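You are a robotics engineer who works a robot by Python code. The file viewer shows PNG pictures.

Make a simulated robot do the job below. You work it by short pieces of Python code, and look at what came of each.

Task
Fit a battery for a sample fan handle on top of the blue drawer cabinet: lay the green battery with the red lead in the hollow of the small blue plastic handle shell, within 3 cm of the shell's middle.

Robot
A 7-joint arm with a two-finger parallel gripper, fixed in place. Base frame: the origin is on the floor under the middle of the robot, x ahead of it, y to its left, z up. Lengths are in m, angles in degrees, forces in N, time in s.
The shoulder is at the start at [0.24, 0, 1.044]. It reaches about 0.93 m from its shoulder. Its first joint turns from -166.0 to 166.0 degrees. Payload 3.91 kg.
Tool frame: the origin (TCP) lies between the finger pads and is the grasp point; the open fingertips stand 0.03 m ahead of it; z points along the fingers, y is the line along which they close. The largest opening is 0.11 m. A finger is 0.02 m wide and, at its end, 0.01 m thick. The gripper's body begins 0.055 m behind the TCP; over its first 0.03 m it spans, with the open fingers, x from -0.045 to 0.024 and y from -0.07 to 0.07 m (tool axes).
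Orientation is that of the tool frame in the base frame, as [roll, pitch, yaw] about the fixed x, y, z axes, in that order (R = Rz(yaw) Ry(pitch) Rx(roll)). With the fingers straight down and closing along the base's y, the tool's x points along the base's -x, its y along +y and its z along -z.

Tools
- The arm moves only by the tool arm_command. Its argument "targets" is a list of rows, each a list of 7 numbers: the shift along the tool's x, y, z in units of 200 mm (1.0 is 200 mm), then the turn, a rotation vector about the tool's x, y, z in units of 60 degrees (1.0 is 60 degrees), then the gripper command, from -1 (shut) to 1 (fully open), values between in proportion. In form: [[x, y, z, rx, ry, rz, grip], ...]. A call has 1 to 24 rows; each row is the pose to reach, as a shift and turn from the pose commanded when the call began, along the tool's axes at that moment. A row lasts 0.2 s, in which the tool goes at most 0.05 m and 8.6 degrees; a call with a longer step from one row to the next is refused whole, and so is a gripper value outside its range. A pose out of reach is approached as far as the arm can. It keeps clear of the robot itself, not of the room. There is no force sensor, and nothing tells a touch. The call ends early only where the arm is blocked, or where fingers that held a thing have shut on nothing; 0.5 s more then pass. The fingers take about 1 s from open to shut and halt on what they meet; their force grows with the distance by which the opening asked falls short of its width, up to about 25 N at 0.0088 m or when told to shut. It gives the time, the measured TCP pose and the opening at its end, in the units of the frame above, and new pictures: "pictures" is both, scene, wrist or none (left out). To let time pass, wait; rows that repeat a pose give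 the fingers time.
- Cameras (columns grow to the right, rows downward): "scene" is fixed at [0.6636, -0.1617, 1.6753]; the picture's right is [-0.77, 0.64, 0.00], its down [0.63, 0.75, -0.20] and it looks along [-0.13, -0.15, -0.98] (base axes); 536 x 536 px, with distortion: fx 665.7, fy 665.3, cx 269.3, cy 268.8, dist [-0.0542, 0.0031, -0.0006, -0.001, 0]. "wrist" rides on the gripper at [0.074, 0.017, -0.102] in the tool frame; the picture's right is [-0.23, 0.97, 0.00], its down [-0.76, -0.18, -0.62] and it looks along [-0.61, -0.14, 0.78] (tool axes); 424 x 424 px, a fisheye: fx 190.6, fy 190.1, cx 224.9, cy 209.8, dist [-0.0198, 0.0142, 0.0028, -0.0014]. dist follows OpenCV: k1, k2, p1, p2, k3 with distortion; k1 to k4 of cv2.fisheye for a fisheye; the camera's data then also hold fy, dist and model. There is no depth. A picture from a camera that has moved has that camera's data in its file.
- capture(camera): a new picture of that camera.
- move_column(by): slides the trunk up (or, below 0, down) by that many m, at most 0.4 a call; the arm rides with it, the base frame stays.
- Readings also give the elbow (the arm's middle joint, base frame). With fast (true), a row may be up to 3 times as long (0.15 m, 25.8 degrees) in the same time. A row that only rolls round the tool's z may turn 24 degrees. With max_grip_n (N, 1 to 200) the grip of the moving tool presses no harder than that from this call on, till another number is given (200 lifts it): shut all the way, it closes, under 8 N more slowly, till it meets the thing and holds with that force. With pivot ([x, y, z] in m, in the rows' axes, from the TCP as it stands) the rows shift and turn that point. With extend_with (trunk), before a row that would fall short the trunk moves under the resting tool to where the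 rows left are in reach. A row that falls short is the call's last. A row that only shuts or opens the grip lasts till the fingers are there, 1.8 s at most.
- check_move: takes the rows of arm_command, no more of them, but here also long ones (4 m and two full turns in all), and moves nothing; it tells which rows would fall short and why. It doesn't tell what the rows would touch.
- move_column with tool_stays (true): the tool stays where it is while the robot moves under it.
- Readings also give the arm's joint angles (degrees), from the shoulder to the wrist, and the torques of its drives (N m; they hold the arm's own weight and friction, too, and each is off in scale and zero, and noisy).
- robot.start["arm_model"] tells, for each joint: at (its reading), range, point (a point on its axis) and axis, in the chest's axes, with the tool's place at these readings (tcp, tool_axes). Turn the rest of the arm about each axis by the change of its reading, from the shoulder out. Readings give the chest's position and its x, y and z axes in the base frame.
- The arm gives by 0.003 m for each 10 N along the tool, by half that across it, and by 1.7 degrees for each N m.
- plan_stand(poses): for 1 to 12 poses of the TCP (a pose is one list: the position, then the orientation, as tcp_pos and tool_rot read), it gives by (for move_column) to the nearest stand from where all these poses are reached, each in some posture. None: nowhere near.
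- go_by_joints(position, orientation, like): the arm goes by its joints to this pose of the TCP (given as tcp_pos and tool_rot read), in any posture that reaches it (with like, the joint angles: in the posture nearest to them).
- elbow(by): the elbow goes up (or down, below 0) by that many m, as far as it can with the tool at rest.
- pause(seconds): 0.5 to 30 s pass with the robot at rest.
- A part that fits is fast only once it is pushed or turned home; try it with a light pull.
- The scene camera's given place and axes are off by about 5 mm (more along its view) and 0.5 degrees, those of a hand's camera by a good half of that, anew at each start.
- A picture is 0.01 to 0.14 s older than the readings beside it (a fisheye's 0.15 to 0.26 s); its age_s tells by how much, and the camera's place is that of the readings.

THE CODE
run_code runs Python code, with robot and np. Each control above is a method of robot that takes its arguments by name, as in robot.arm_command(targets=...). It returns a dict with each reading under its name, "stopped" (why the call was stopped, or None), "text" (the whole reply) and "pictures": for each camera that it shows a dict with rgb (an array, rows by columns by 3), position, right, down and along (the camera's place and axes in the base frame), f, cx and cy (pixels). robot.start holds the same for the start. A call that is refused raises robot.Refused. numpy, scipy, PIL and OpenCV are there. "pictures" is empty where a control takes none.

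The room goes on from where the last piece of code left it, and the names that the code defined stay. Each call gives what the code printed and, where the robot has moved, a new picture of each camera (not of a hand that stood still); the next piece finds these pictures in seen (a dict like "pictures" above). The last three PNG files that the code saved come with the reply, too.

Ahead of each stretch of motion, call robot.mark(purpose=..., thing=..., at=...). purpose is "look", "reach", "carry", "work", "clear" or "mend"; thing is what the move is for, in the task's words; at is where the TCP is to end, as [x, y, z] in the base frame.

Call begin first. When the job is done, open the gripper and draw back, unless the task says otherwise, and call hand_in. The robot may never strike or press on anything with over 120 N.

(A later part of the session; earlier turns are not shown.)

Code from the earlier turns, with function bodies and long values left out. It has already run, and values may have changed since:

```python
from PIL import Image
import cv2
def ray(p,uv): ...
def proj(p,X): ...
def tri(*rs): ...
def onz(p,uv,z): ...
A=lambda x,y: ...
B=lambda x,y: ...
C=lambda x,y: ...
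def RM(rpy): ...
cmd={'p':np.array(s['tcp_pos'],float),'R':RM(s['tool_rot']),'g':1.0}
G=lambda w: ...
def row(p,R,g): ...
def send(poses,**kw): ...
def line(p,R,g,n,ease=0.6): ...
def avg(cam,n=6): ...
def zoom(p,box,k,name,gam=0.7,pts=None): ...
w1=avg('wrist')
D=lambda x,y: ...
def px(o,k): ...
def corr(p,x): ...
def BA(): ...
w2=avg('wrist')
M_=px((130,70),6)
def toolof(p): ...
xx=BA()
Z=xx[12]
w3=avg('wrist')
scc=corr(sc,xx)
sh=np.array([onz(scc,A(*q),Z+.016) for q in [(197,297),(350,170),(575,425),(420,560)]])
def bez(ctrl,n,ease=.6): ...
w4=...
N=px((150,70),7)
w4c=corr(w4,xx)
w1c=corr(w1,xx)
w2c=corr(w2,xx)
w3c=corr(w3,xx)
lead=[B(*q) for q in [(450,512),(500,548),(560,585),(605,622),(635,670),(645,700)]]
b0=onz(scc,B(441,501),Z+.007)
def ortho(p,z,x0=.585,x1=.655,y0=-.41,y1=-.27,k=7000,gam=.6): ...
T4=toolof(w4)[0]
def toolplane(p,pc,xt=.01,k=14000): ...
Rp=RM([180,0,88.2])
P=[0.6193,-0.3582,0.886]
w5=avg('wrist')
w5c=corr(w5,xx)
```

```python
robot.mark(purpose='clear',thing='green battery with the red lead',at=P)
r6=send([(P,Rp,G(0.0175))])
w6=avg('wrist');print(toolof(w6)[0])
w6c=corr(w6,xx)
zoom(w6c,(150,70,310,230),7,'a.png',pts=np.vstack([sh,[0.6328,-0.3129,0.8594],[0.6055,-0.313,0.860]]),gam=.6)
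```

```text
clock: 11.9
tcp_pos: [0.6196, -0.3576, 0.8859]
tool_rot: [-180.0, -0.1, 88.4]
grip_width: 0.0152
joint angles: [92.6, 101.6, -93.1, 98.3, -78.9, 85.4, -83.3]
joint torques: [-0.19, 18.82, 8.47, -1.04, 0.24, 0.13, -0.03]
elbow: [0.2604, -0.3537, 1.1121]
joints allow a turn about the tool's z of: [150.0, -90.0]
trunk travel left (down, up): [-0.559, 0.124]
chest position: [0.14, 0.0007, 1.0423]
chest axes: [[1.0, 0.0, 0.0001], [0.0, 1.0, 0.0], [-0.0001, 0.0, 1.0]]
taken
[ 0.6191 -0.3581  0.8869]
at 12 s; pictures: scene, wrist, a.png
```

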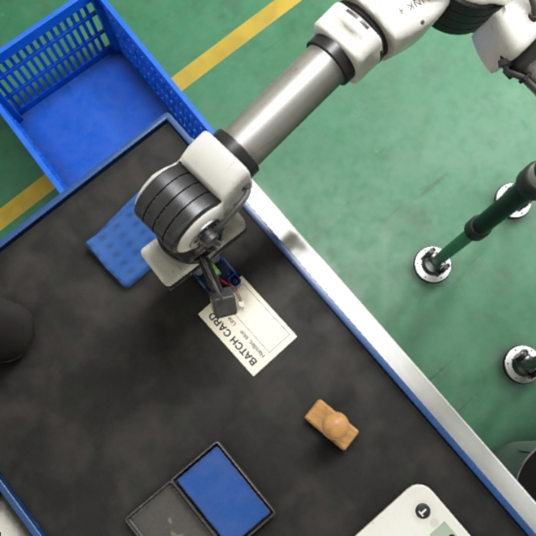

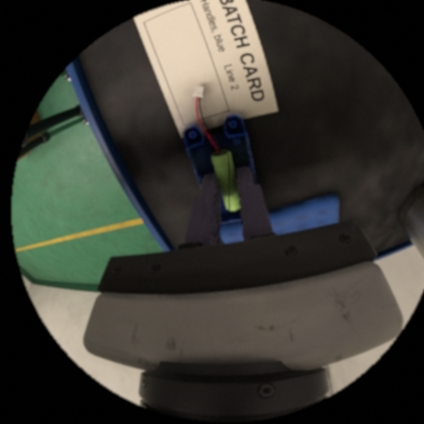

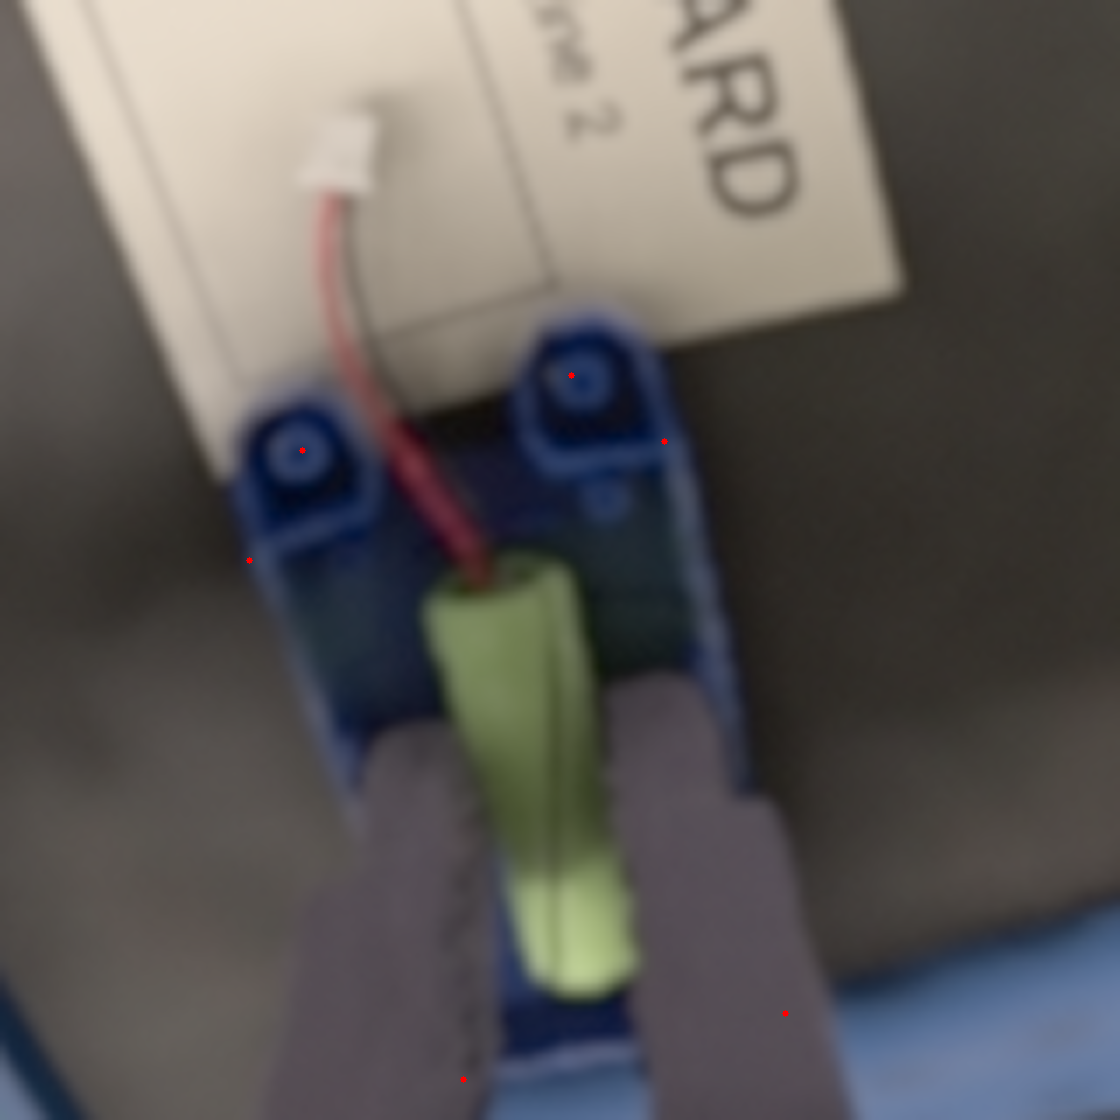

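```python
robot.mark(purpose='clear',thing='green battery and blue handle shell',at=[P[0],P[1],1.0])
r7=send([(P,Rp,G(0.0143))])
w7=avg('wrist');print(toolof(w7)[0])
zoom(corr(w7,xx),(150,70,310,230),7,'a.png',pts=np.vstack([sh,[0.6328,-0.3129,0.8594],[0.6055,-0.313,0.860]]),gam=.6)
```

```text
clock: 12.5
tcp_pos: [0.6196, -0.3576, 0.8857]
tool_rot: [-180.0, 0.0, 88.4]
grip_width: 0.0135
joint angles: [92.6, 101.6, -93.1, 98.3, -78.9, 85.4, -83.3]
joint torques: [-0.24, 18.21, 8.12, -0.9, 0.25, 0.13, -0.01]
elbow: [0.2604, -0.3537, 1.1121]
joints allow a turn about the tool's z of: [150.0, -90.0]
trunk travel left (down, up): [-0.559, 0.124]
chest position: [0.14, 0.0008, 1.0423]
chest axes: [[1.0, 0.0, 0.0001], [0.0, 1.0, -0.0001], [-0.0001, 0.0001, 1.0]]
taken
[ 0.6192 -0.3581  0.8867]
at 13 s; pictures: scene, wrist, a.png
```

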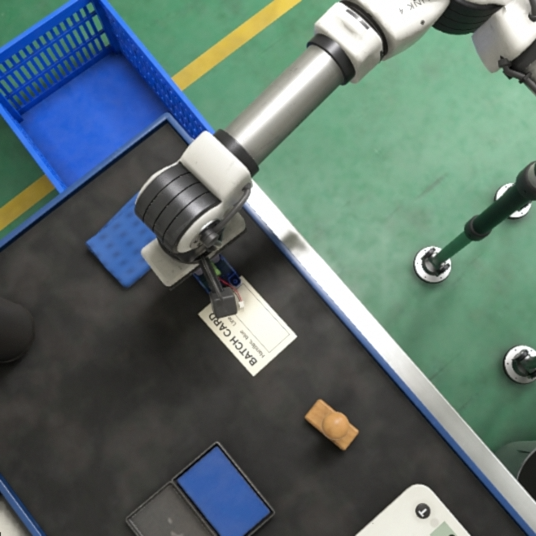

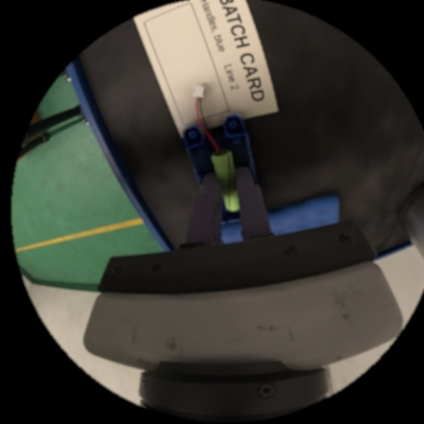

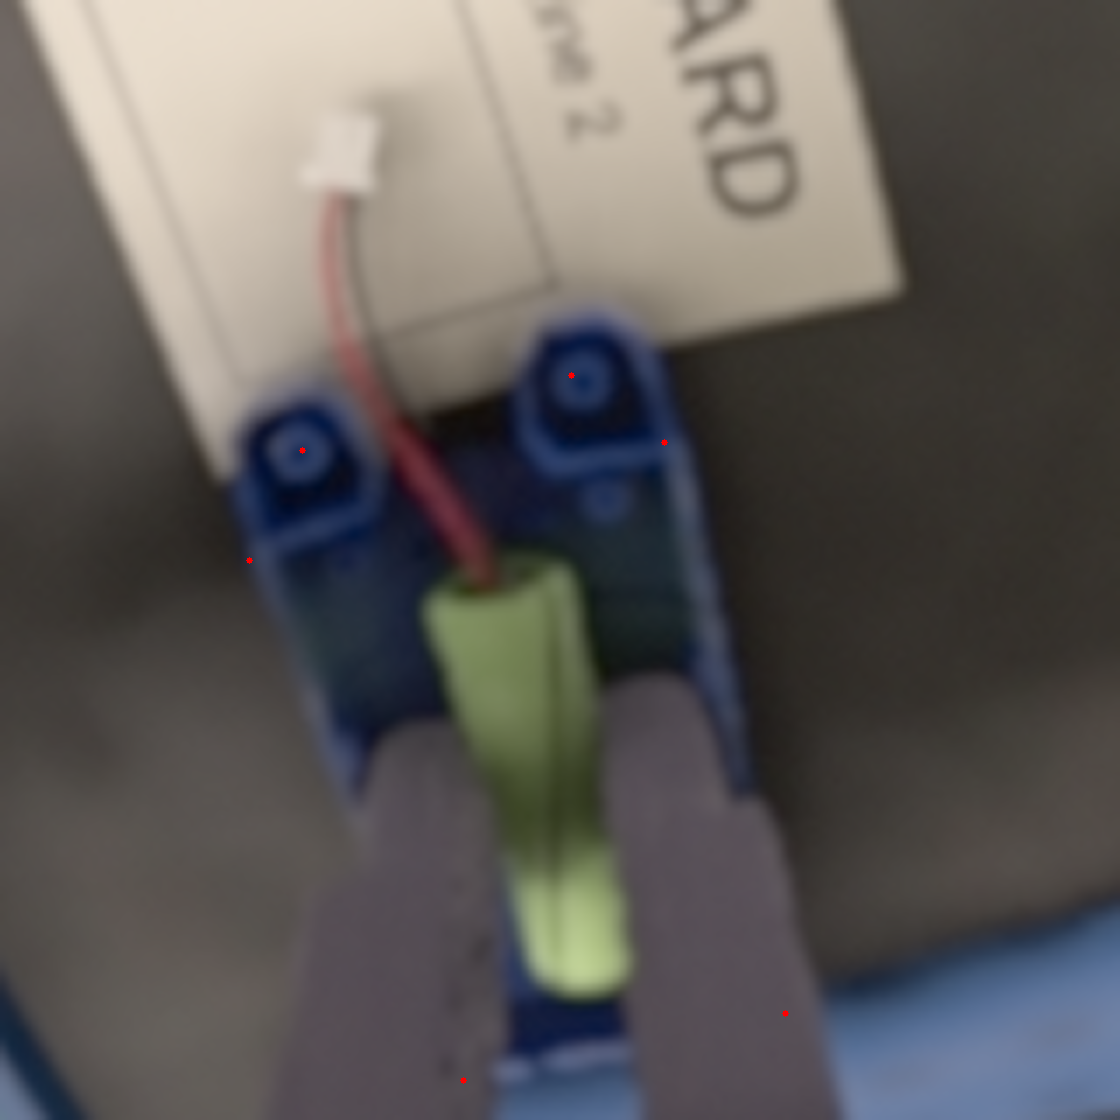

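```python
r8=send(line([P[0],P[1],P[2]+.0045],Rp,G(0.0143),2))
w8=avg('wrist');print(toolof(w8)[0])
w7c=corr(w7,xx)
bp=[onz(w7c,N(580,997),Z+.015),onz(w7c,N(503,580),Z+.01),onz(w7c,N(342,155),Z+.007)]
zoom(corr(w8,xx),(150,70,310,230),7,'a.png',pts=np.vstack([bp,[0.6328,-0.3129,0.8594],[0.6055,-0.313,0.860]]),gam=.6)
```

```text
clock: 13.2
tcp_pos: [0.6196, -0.3575, 0.89]
tool_rot: [-180.0, -0.1, 88.4]
grip_width: 0.0135
joint angles: [92.6, 101.9, -92.7, 98.3, -78.6, 85.7, -83.4]
joint torques: [-0.38, 19.37, 9.07, -1.28, 0.28, 0.17, -0.04]
elbow: [0.2561, -0.3522, 1.1174]
joints allow a turn about the tool's z of: [140.0, -90.0]
trunk travel left (down, up): [-0.559, 0.124]
chest position: [0.1401, 0.0007, 1.0423]
chest axes: [[1.0, 0.0, 0.0], [0.0, 1.0, 0.0], [0.0, 0.0, 1.0]]
taken
[ 0.6194 -0.3577  0.889 ]
at 13 s; pictures: scene, wrist, a.png
```

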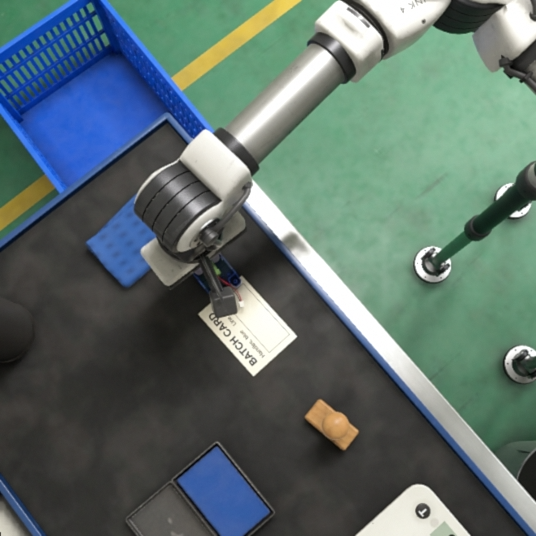

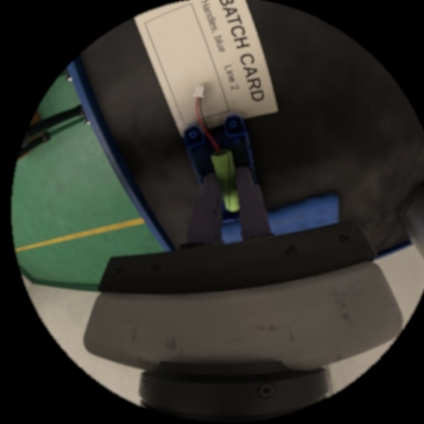

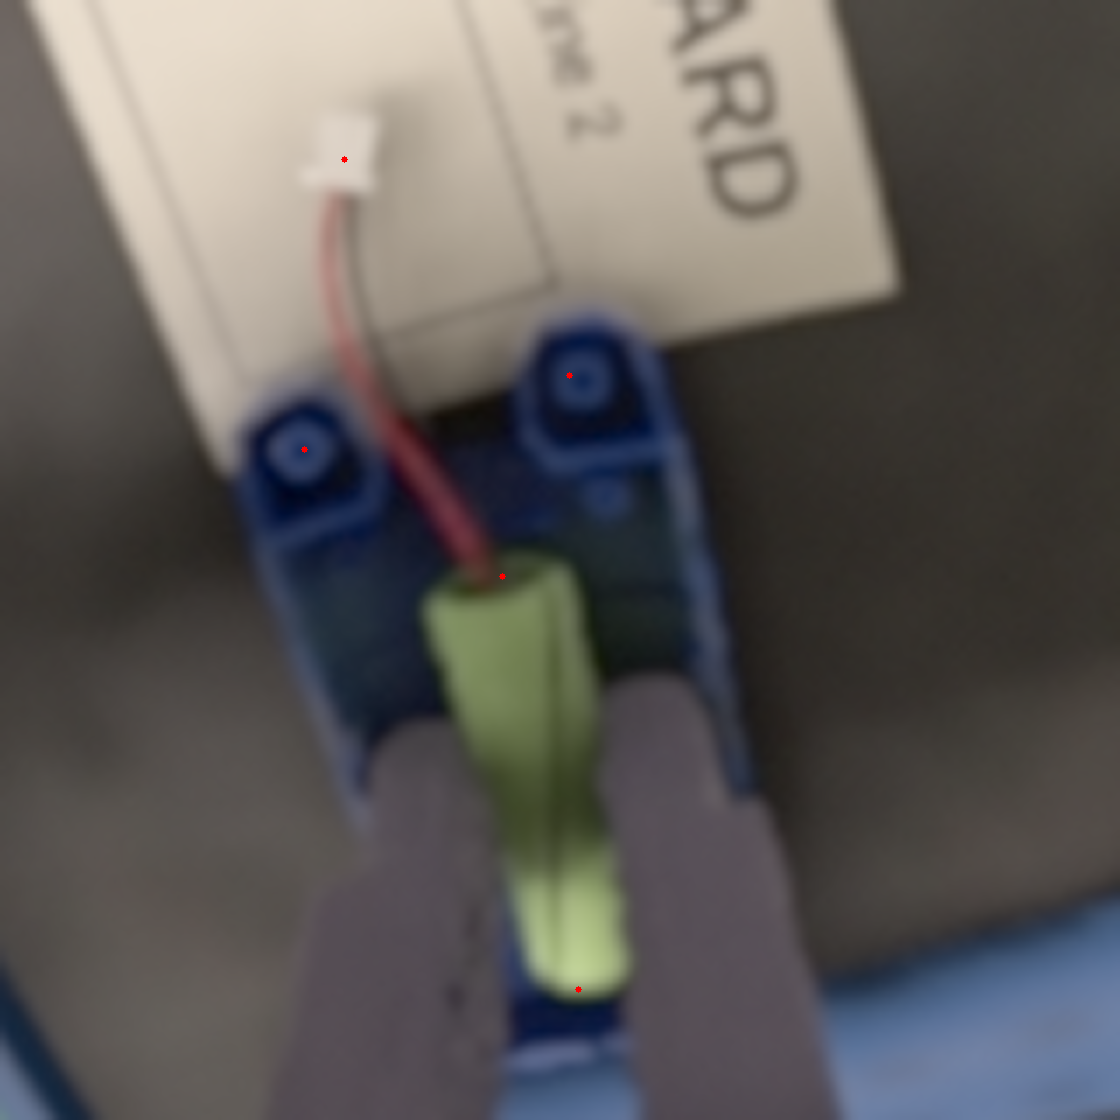

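```python
P2=[P[0],P[1],P[2]+.0065]
robot.mark(purpose='clear',thing='green battery with the red lead',at=P2)
r9=send([(P2,Rp,G(0.021))])
w9=avg('wrist');print(toolof(w9)[0])
zoom(corr(w9,xx),(150,70,310,230),7,'a.png',pts=np.vstack([bp,[0.6328,-0.3129,0.8594],[0.6055,-0.313,0.860]]),gam=.6)
```

```text
clock: 13.9
tcp_pos: [0.6192, -0.3571, 0.8925]
tool_rot: [-180.0, -0.1, 88.4]
grip_width: 0.0193
joint angles: [92.7, 102.0, -92.5, 98.2, -78.4, 85.8, -83.5]
joint torques: [-0.28, 18.95, 8.91, -1.05, 0.2, 0.1, 0.01]
elbow: [0.256, -0.3521, 1.115]
joints allow a turn about the tool's z of: [140.0, -90.0]
trunk travel left (down, up): [-0.559, 0.124]
chest position: [0.1401, 0.0007, 1.0423]
chest axes: [[1.0, 0.0, -0.0001], [0.0, 1.0, 0.0], [0.0001, 0.0, 1.0]]
taken
[ 0.6201 -0.3578  0.8922]
at 14 s; pictures: scene, wrist, a.png
```

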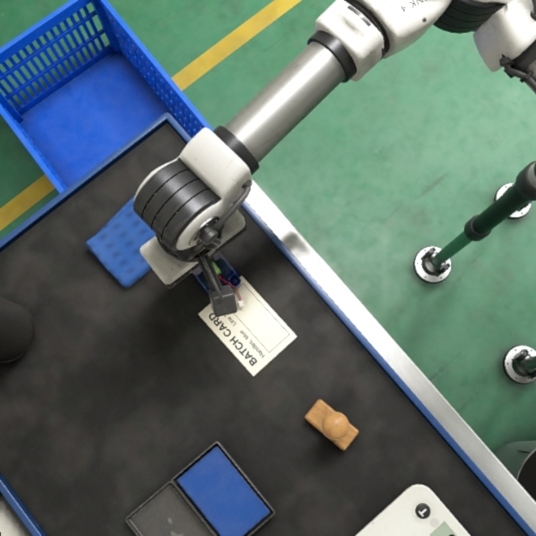

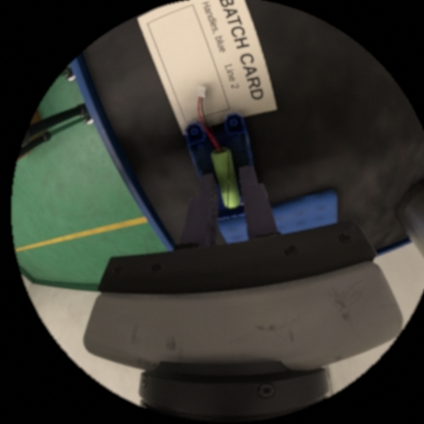

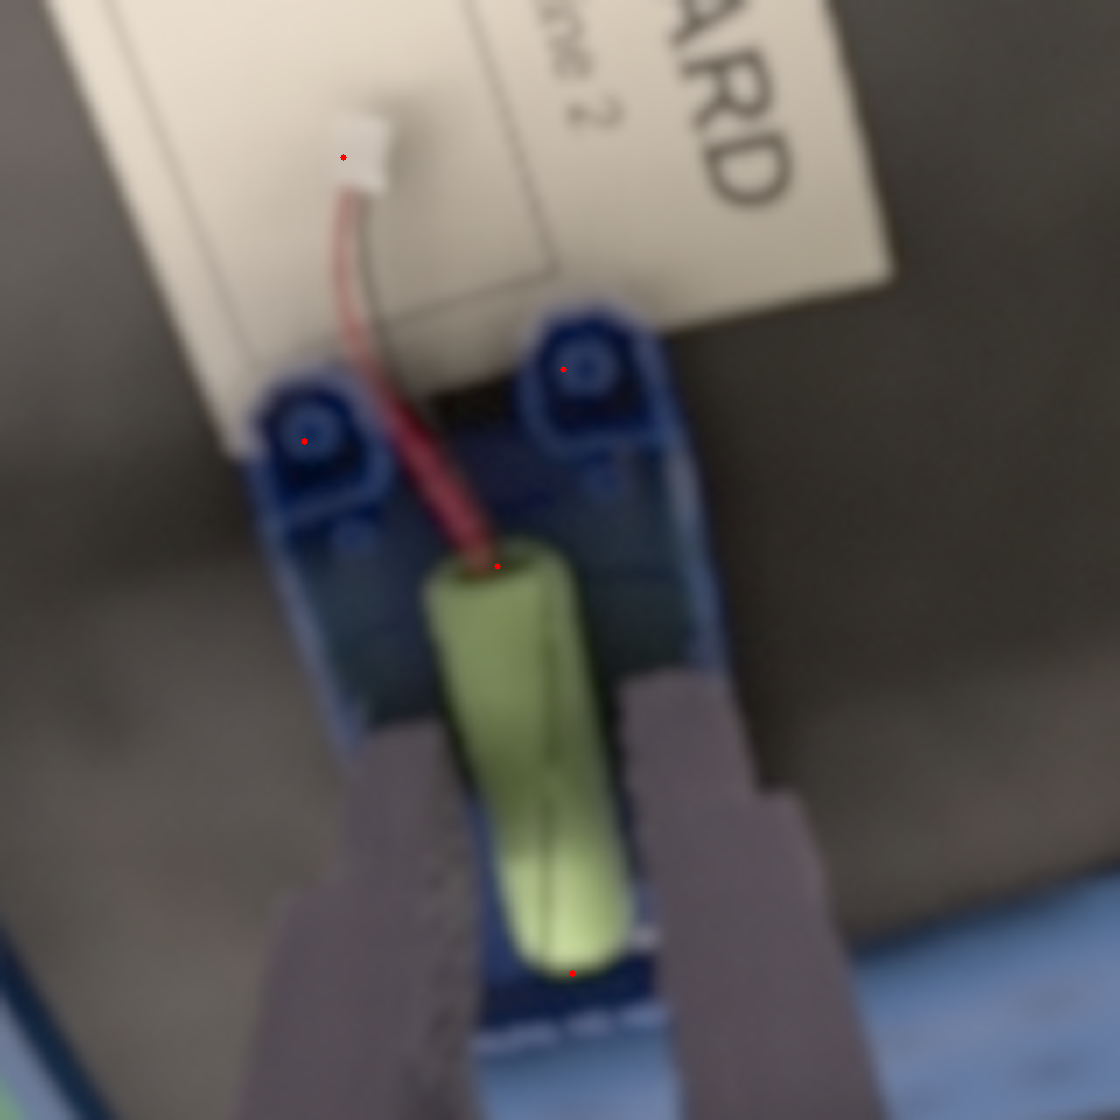

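```python
data={'w5':(w5,(902,291),(573,378),(296,453),(553,279)),'w6':(w6,(906,294),(580,381),(298,456),(555,285)),'w8':(w8,(901,293),(580,380),(300,452),(555,283)),'w9':(w9,(894,275),(586,368),(310,433),(555,269))}
for k,(p,c4,br,bl,cl) in data.items():
    pc=corr(p,xx);a=onz(pc,N(*c4),Z);l=onz(pc,N(*cl),Z);R_=onz(pc,N(*br),.8597);L_=onz(pc,N(*bl),.8597)
    print(k,a,l,R_-l,L_-l,np.linalg.norm(R_-L_).round(4),np.degrees(np.arctan2(*(R_-L_)[1::-1])).round(1))
Image.fromarray(np.hstack([ortho(corr(p,xx),Z+.016,gam=.5) for p in (w6,w8,w9)])).save('a.png')
zoom(w9,(185,150,275,230),12,'b.png',gam=.5)
```

```text
w5 [ 0.6691 -0.3138  0.8457] [ 0.6332 -0.305   0.8457] [-0.0003 -0.0081  0.014 ] [-0.0284 -0.0081  0.014 ] 0.0281 0.0
w6 [ 0.6696 -0.3142  0.8457] [ 0.6332 -0.3057  0.8457] [ 0.0002 -0.0079  0.014 ] [-0.0285 -0.0078  0.014 ] 0.0286 -0.2
w8 [ 0.6699 -0.314   0.8457] [ 0.6336 -0.3053  0.8457] [ 0.0002 -0.0082  0.014 ] [-0.0287 -0.0079  0.014 ] 0.0288 -0.7
w9 [ 0.6707 -0.3125  0.8457] [ 0.6344 -0.3043  0.8457] [ 0.0007 -0.0089  0.014 ] [-0.0281 -0.0081  0.014 ] 0.0288 -1.7
at 14 s; pictures: a.png, b.png
```

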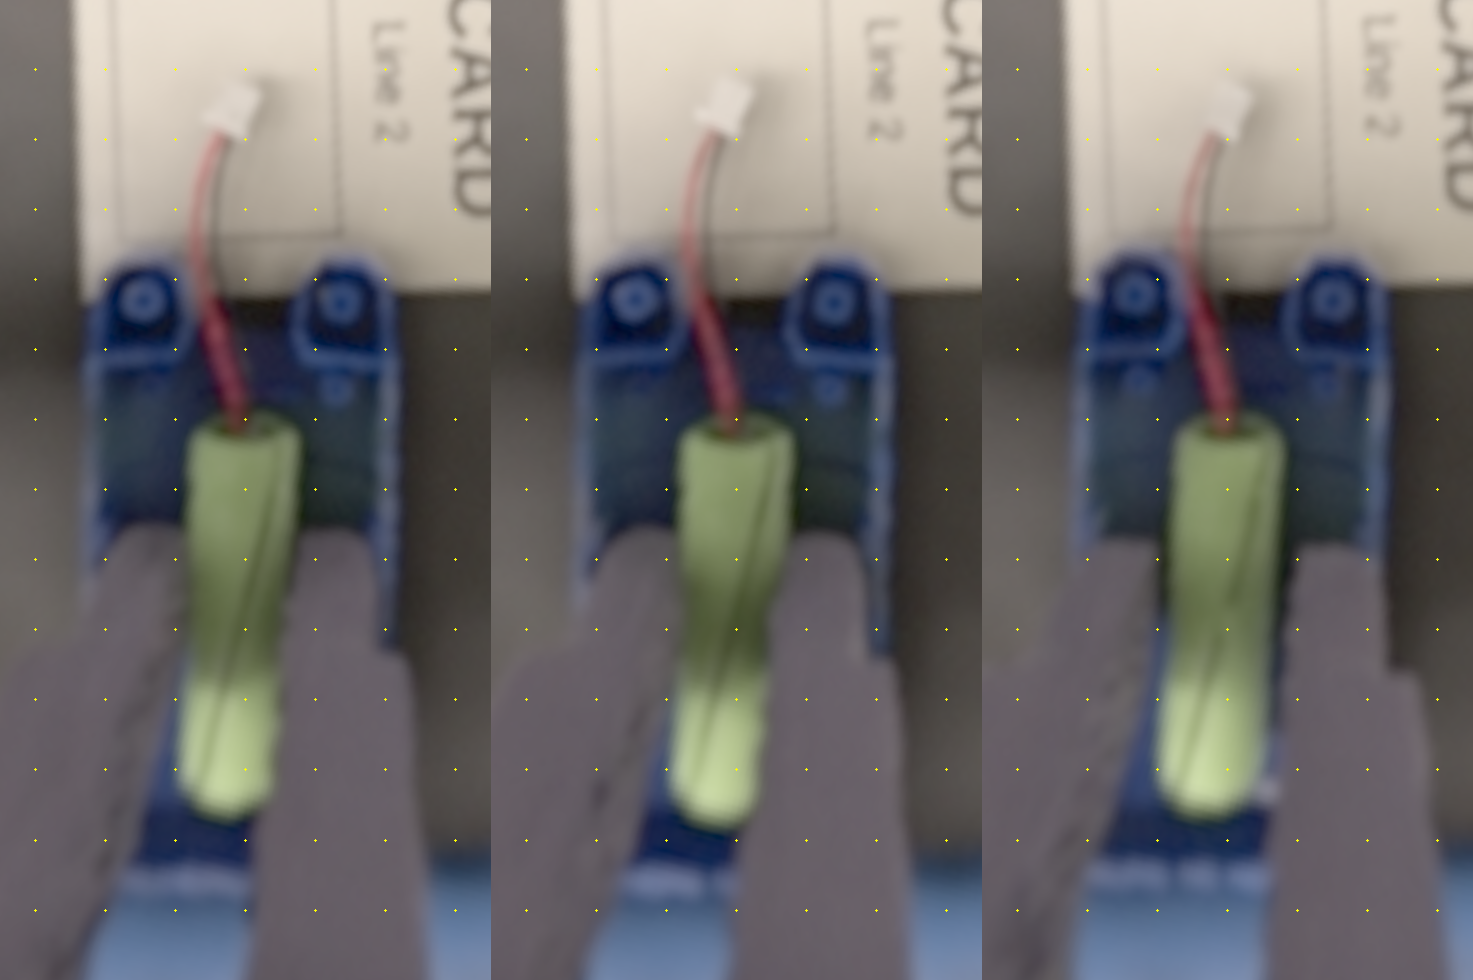

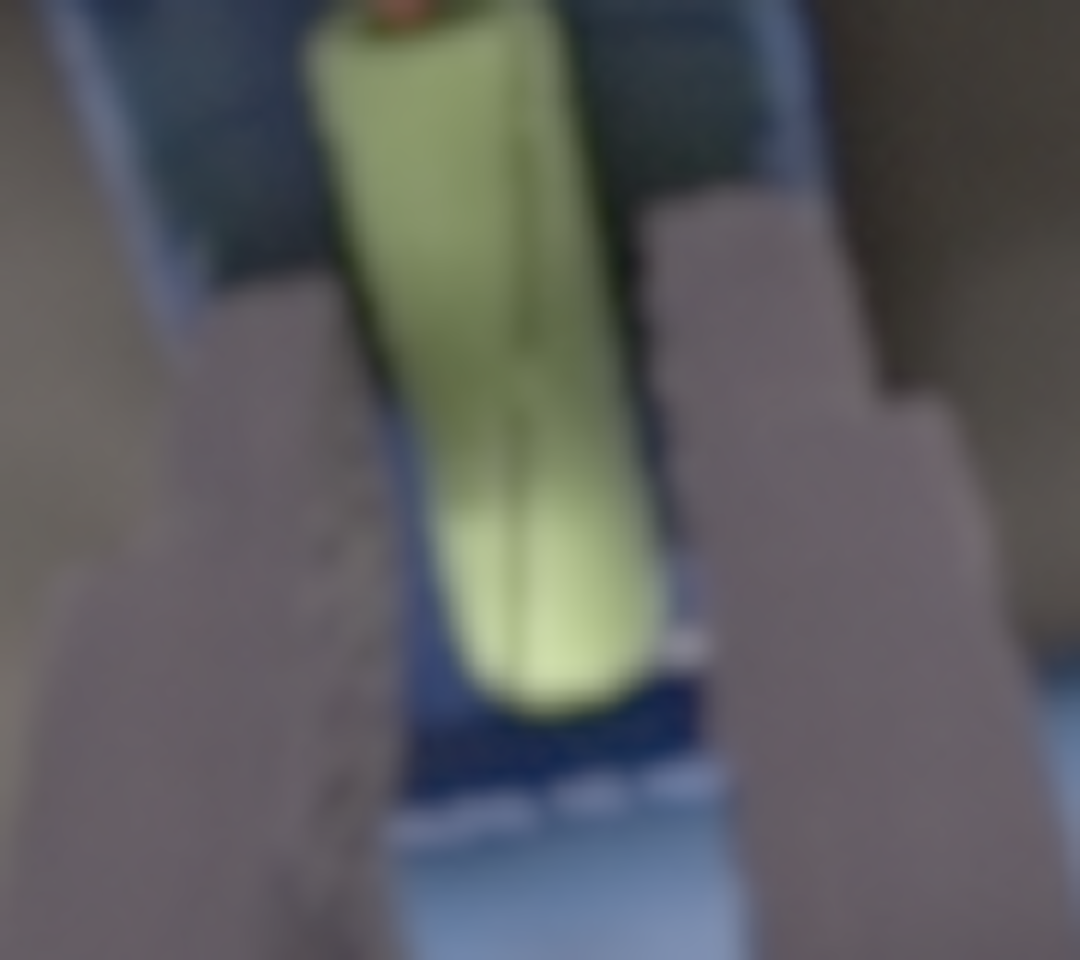

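```python
pe=np.array([0.575,-0.358,1.0])
robot.mark(purpose='clear',thing='green battery in the blue handle shell',at=[float(v) for v in pe])
r10=send([(P2,Rp,G(0.0172))])
if 0.0155<r10['grip_width']<0.018:
    p0=cmd['p']
    ps=[(p0+[0,0,.003],Rp,G(0.0172)),(p0+[0,0,.010],Rp,G(0.0172)),(p0+[0,0,.022],Rp,G(0.0172))]
    p1=p0+[0,0,.022]
    for i,p in enumerate(bez([p1,p1+[0,0,.06],pe],6,ease=.2)):
        ps.append((p,Rp,min(1,G(0.0172+(i+1)*.02))))
    ck=robot.check_move(targets=[row(*q) for q in ps])['text'];print(ck)
    if 'every row' in ck:
        r11=send(ps)
        wf=avg('wrist');sf=avg('scene')
        Image.fromarray(np.hstack([ortho(scc,Z+.014,gam=.9),ortho(corr(sf,xx),Z+.014,gam=.9),ortho(corr(wf,xx),Z+.014)])).save('a.png')
```

```text
clock: 14.7
tcp_pos: [0.6192, -0.3571, 0.8925]
tool_rot: [-180.0, -0.1, 88.4]
grip_width: 0.0163
joint angles: [92.7, 102.0, -92.5, 98.2, -78.4, 85.8, -83.5]
joint torques: [-0.26, 18.96, 8.93, -1.04, 0.21, 0.09, -0.02]
elbow: [0.256, -0.3521, 1.115]
joints allow a turn about the tool's z of: [140.0, -90.0]
trunk travel left (down, up): [-0.559, 0.124]
chest position: [0.1401, 0.0007, 1.0423]
chest axes: [[1.0, 0.0, 0.0], [0.0, 1.0, 0.0], [0.0, 0.0, 1.0]]
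every row is in reach
clock: 16.9
tcp_pos: [0.5757, -0.3572, 1.0008]
tool_rot: [179.9, 0.0, 88.1]
grip_width: 0.1096
joint angles: [99.9, 109.4, -81.9, 100.2, -69.5, 93.9, -85.8]
joint torques: [-0.75, 17.58, 8.36, -2.25, 0.26, 0.18, -0.05]
elbow: [0.2158, -0.3376, 1.1661]
joints allow a turn about the tool's z of: [20.0, -90.0]
trunk travel left (down, up): [-0.559, 0.124]
chest position: [0.1401, 0.0008, 1.0423]
chest axes: [[1.0, 0.0, 0.0], [0.0, 1.0, -0.0001], [0.0, 0.0001, 1.0]]
taken
taken
at 17 s; pictures: scene, wrist, a.png
```

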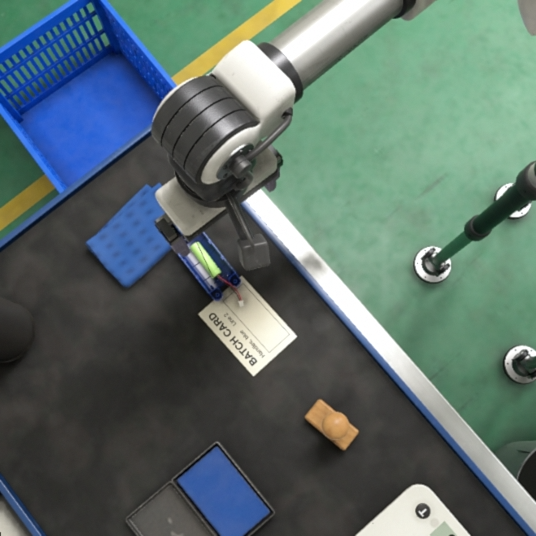

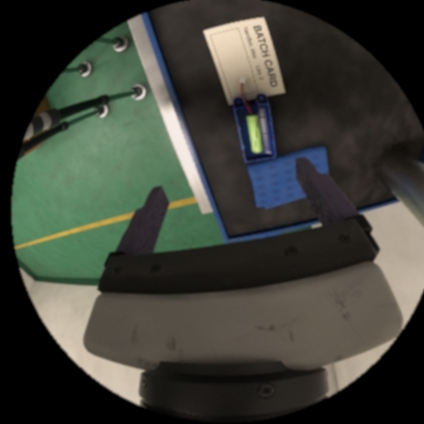

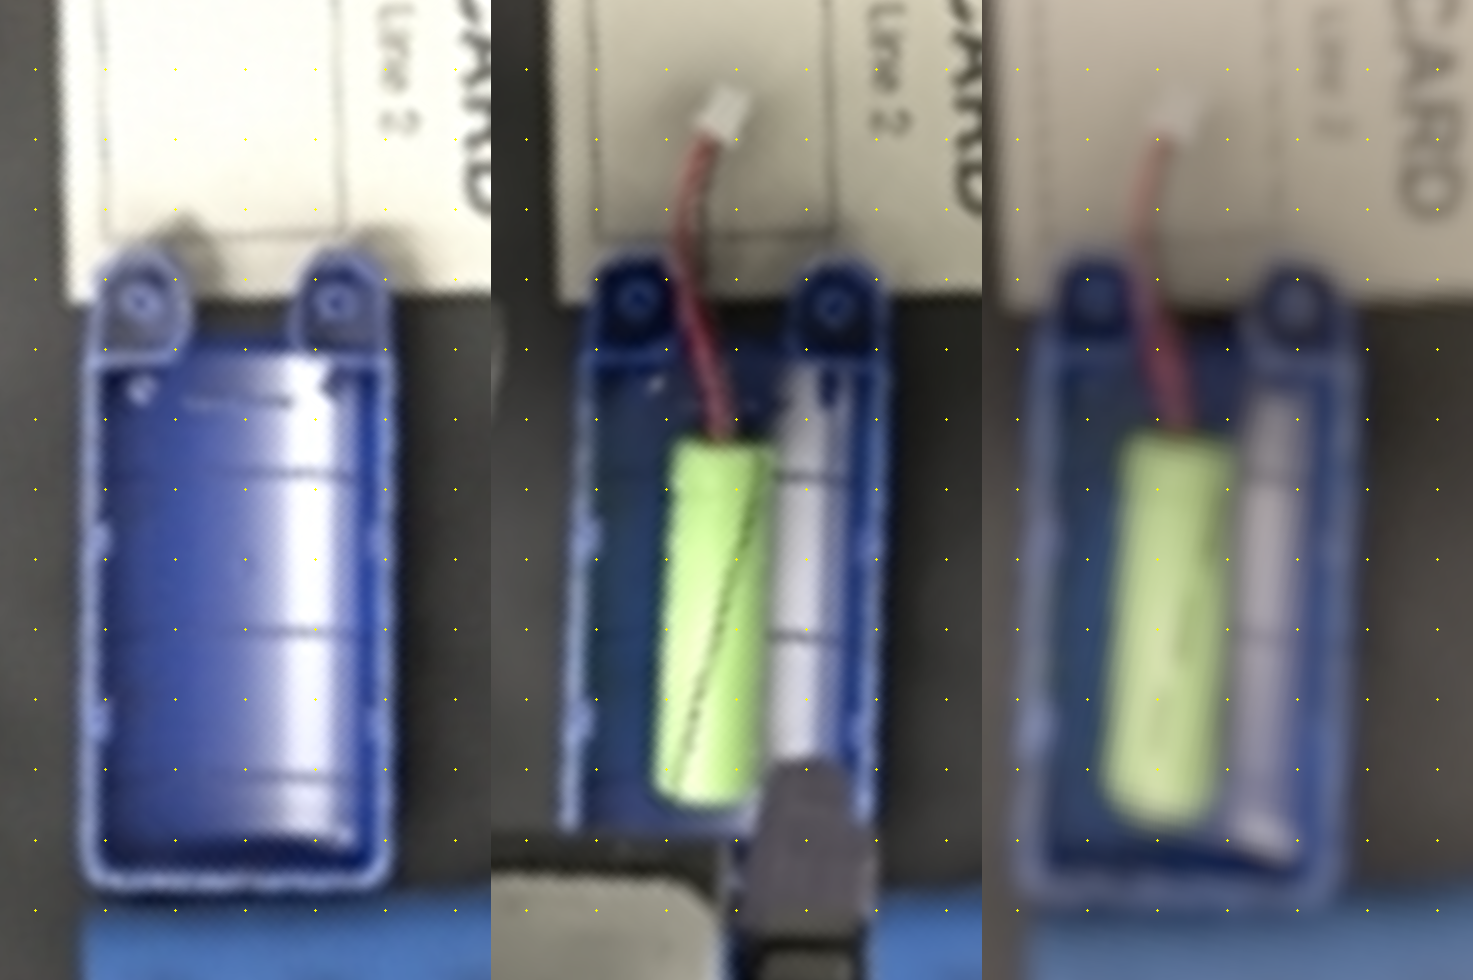

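Request:
hand_in()

```text
Handed in.
```

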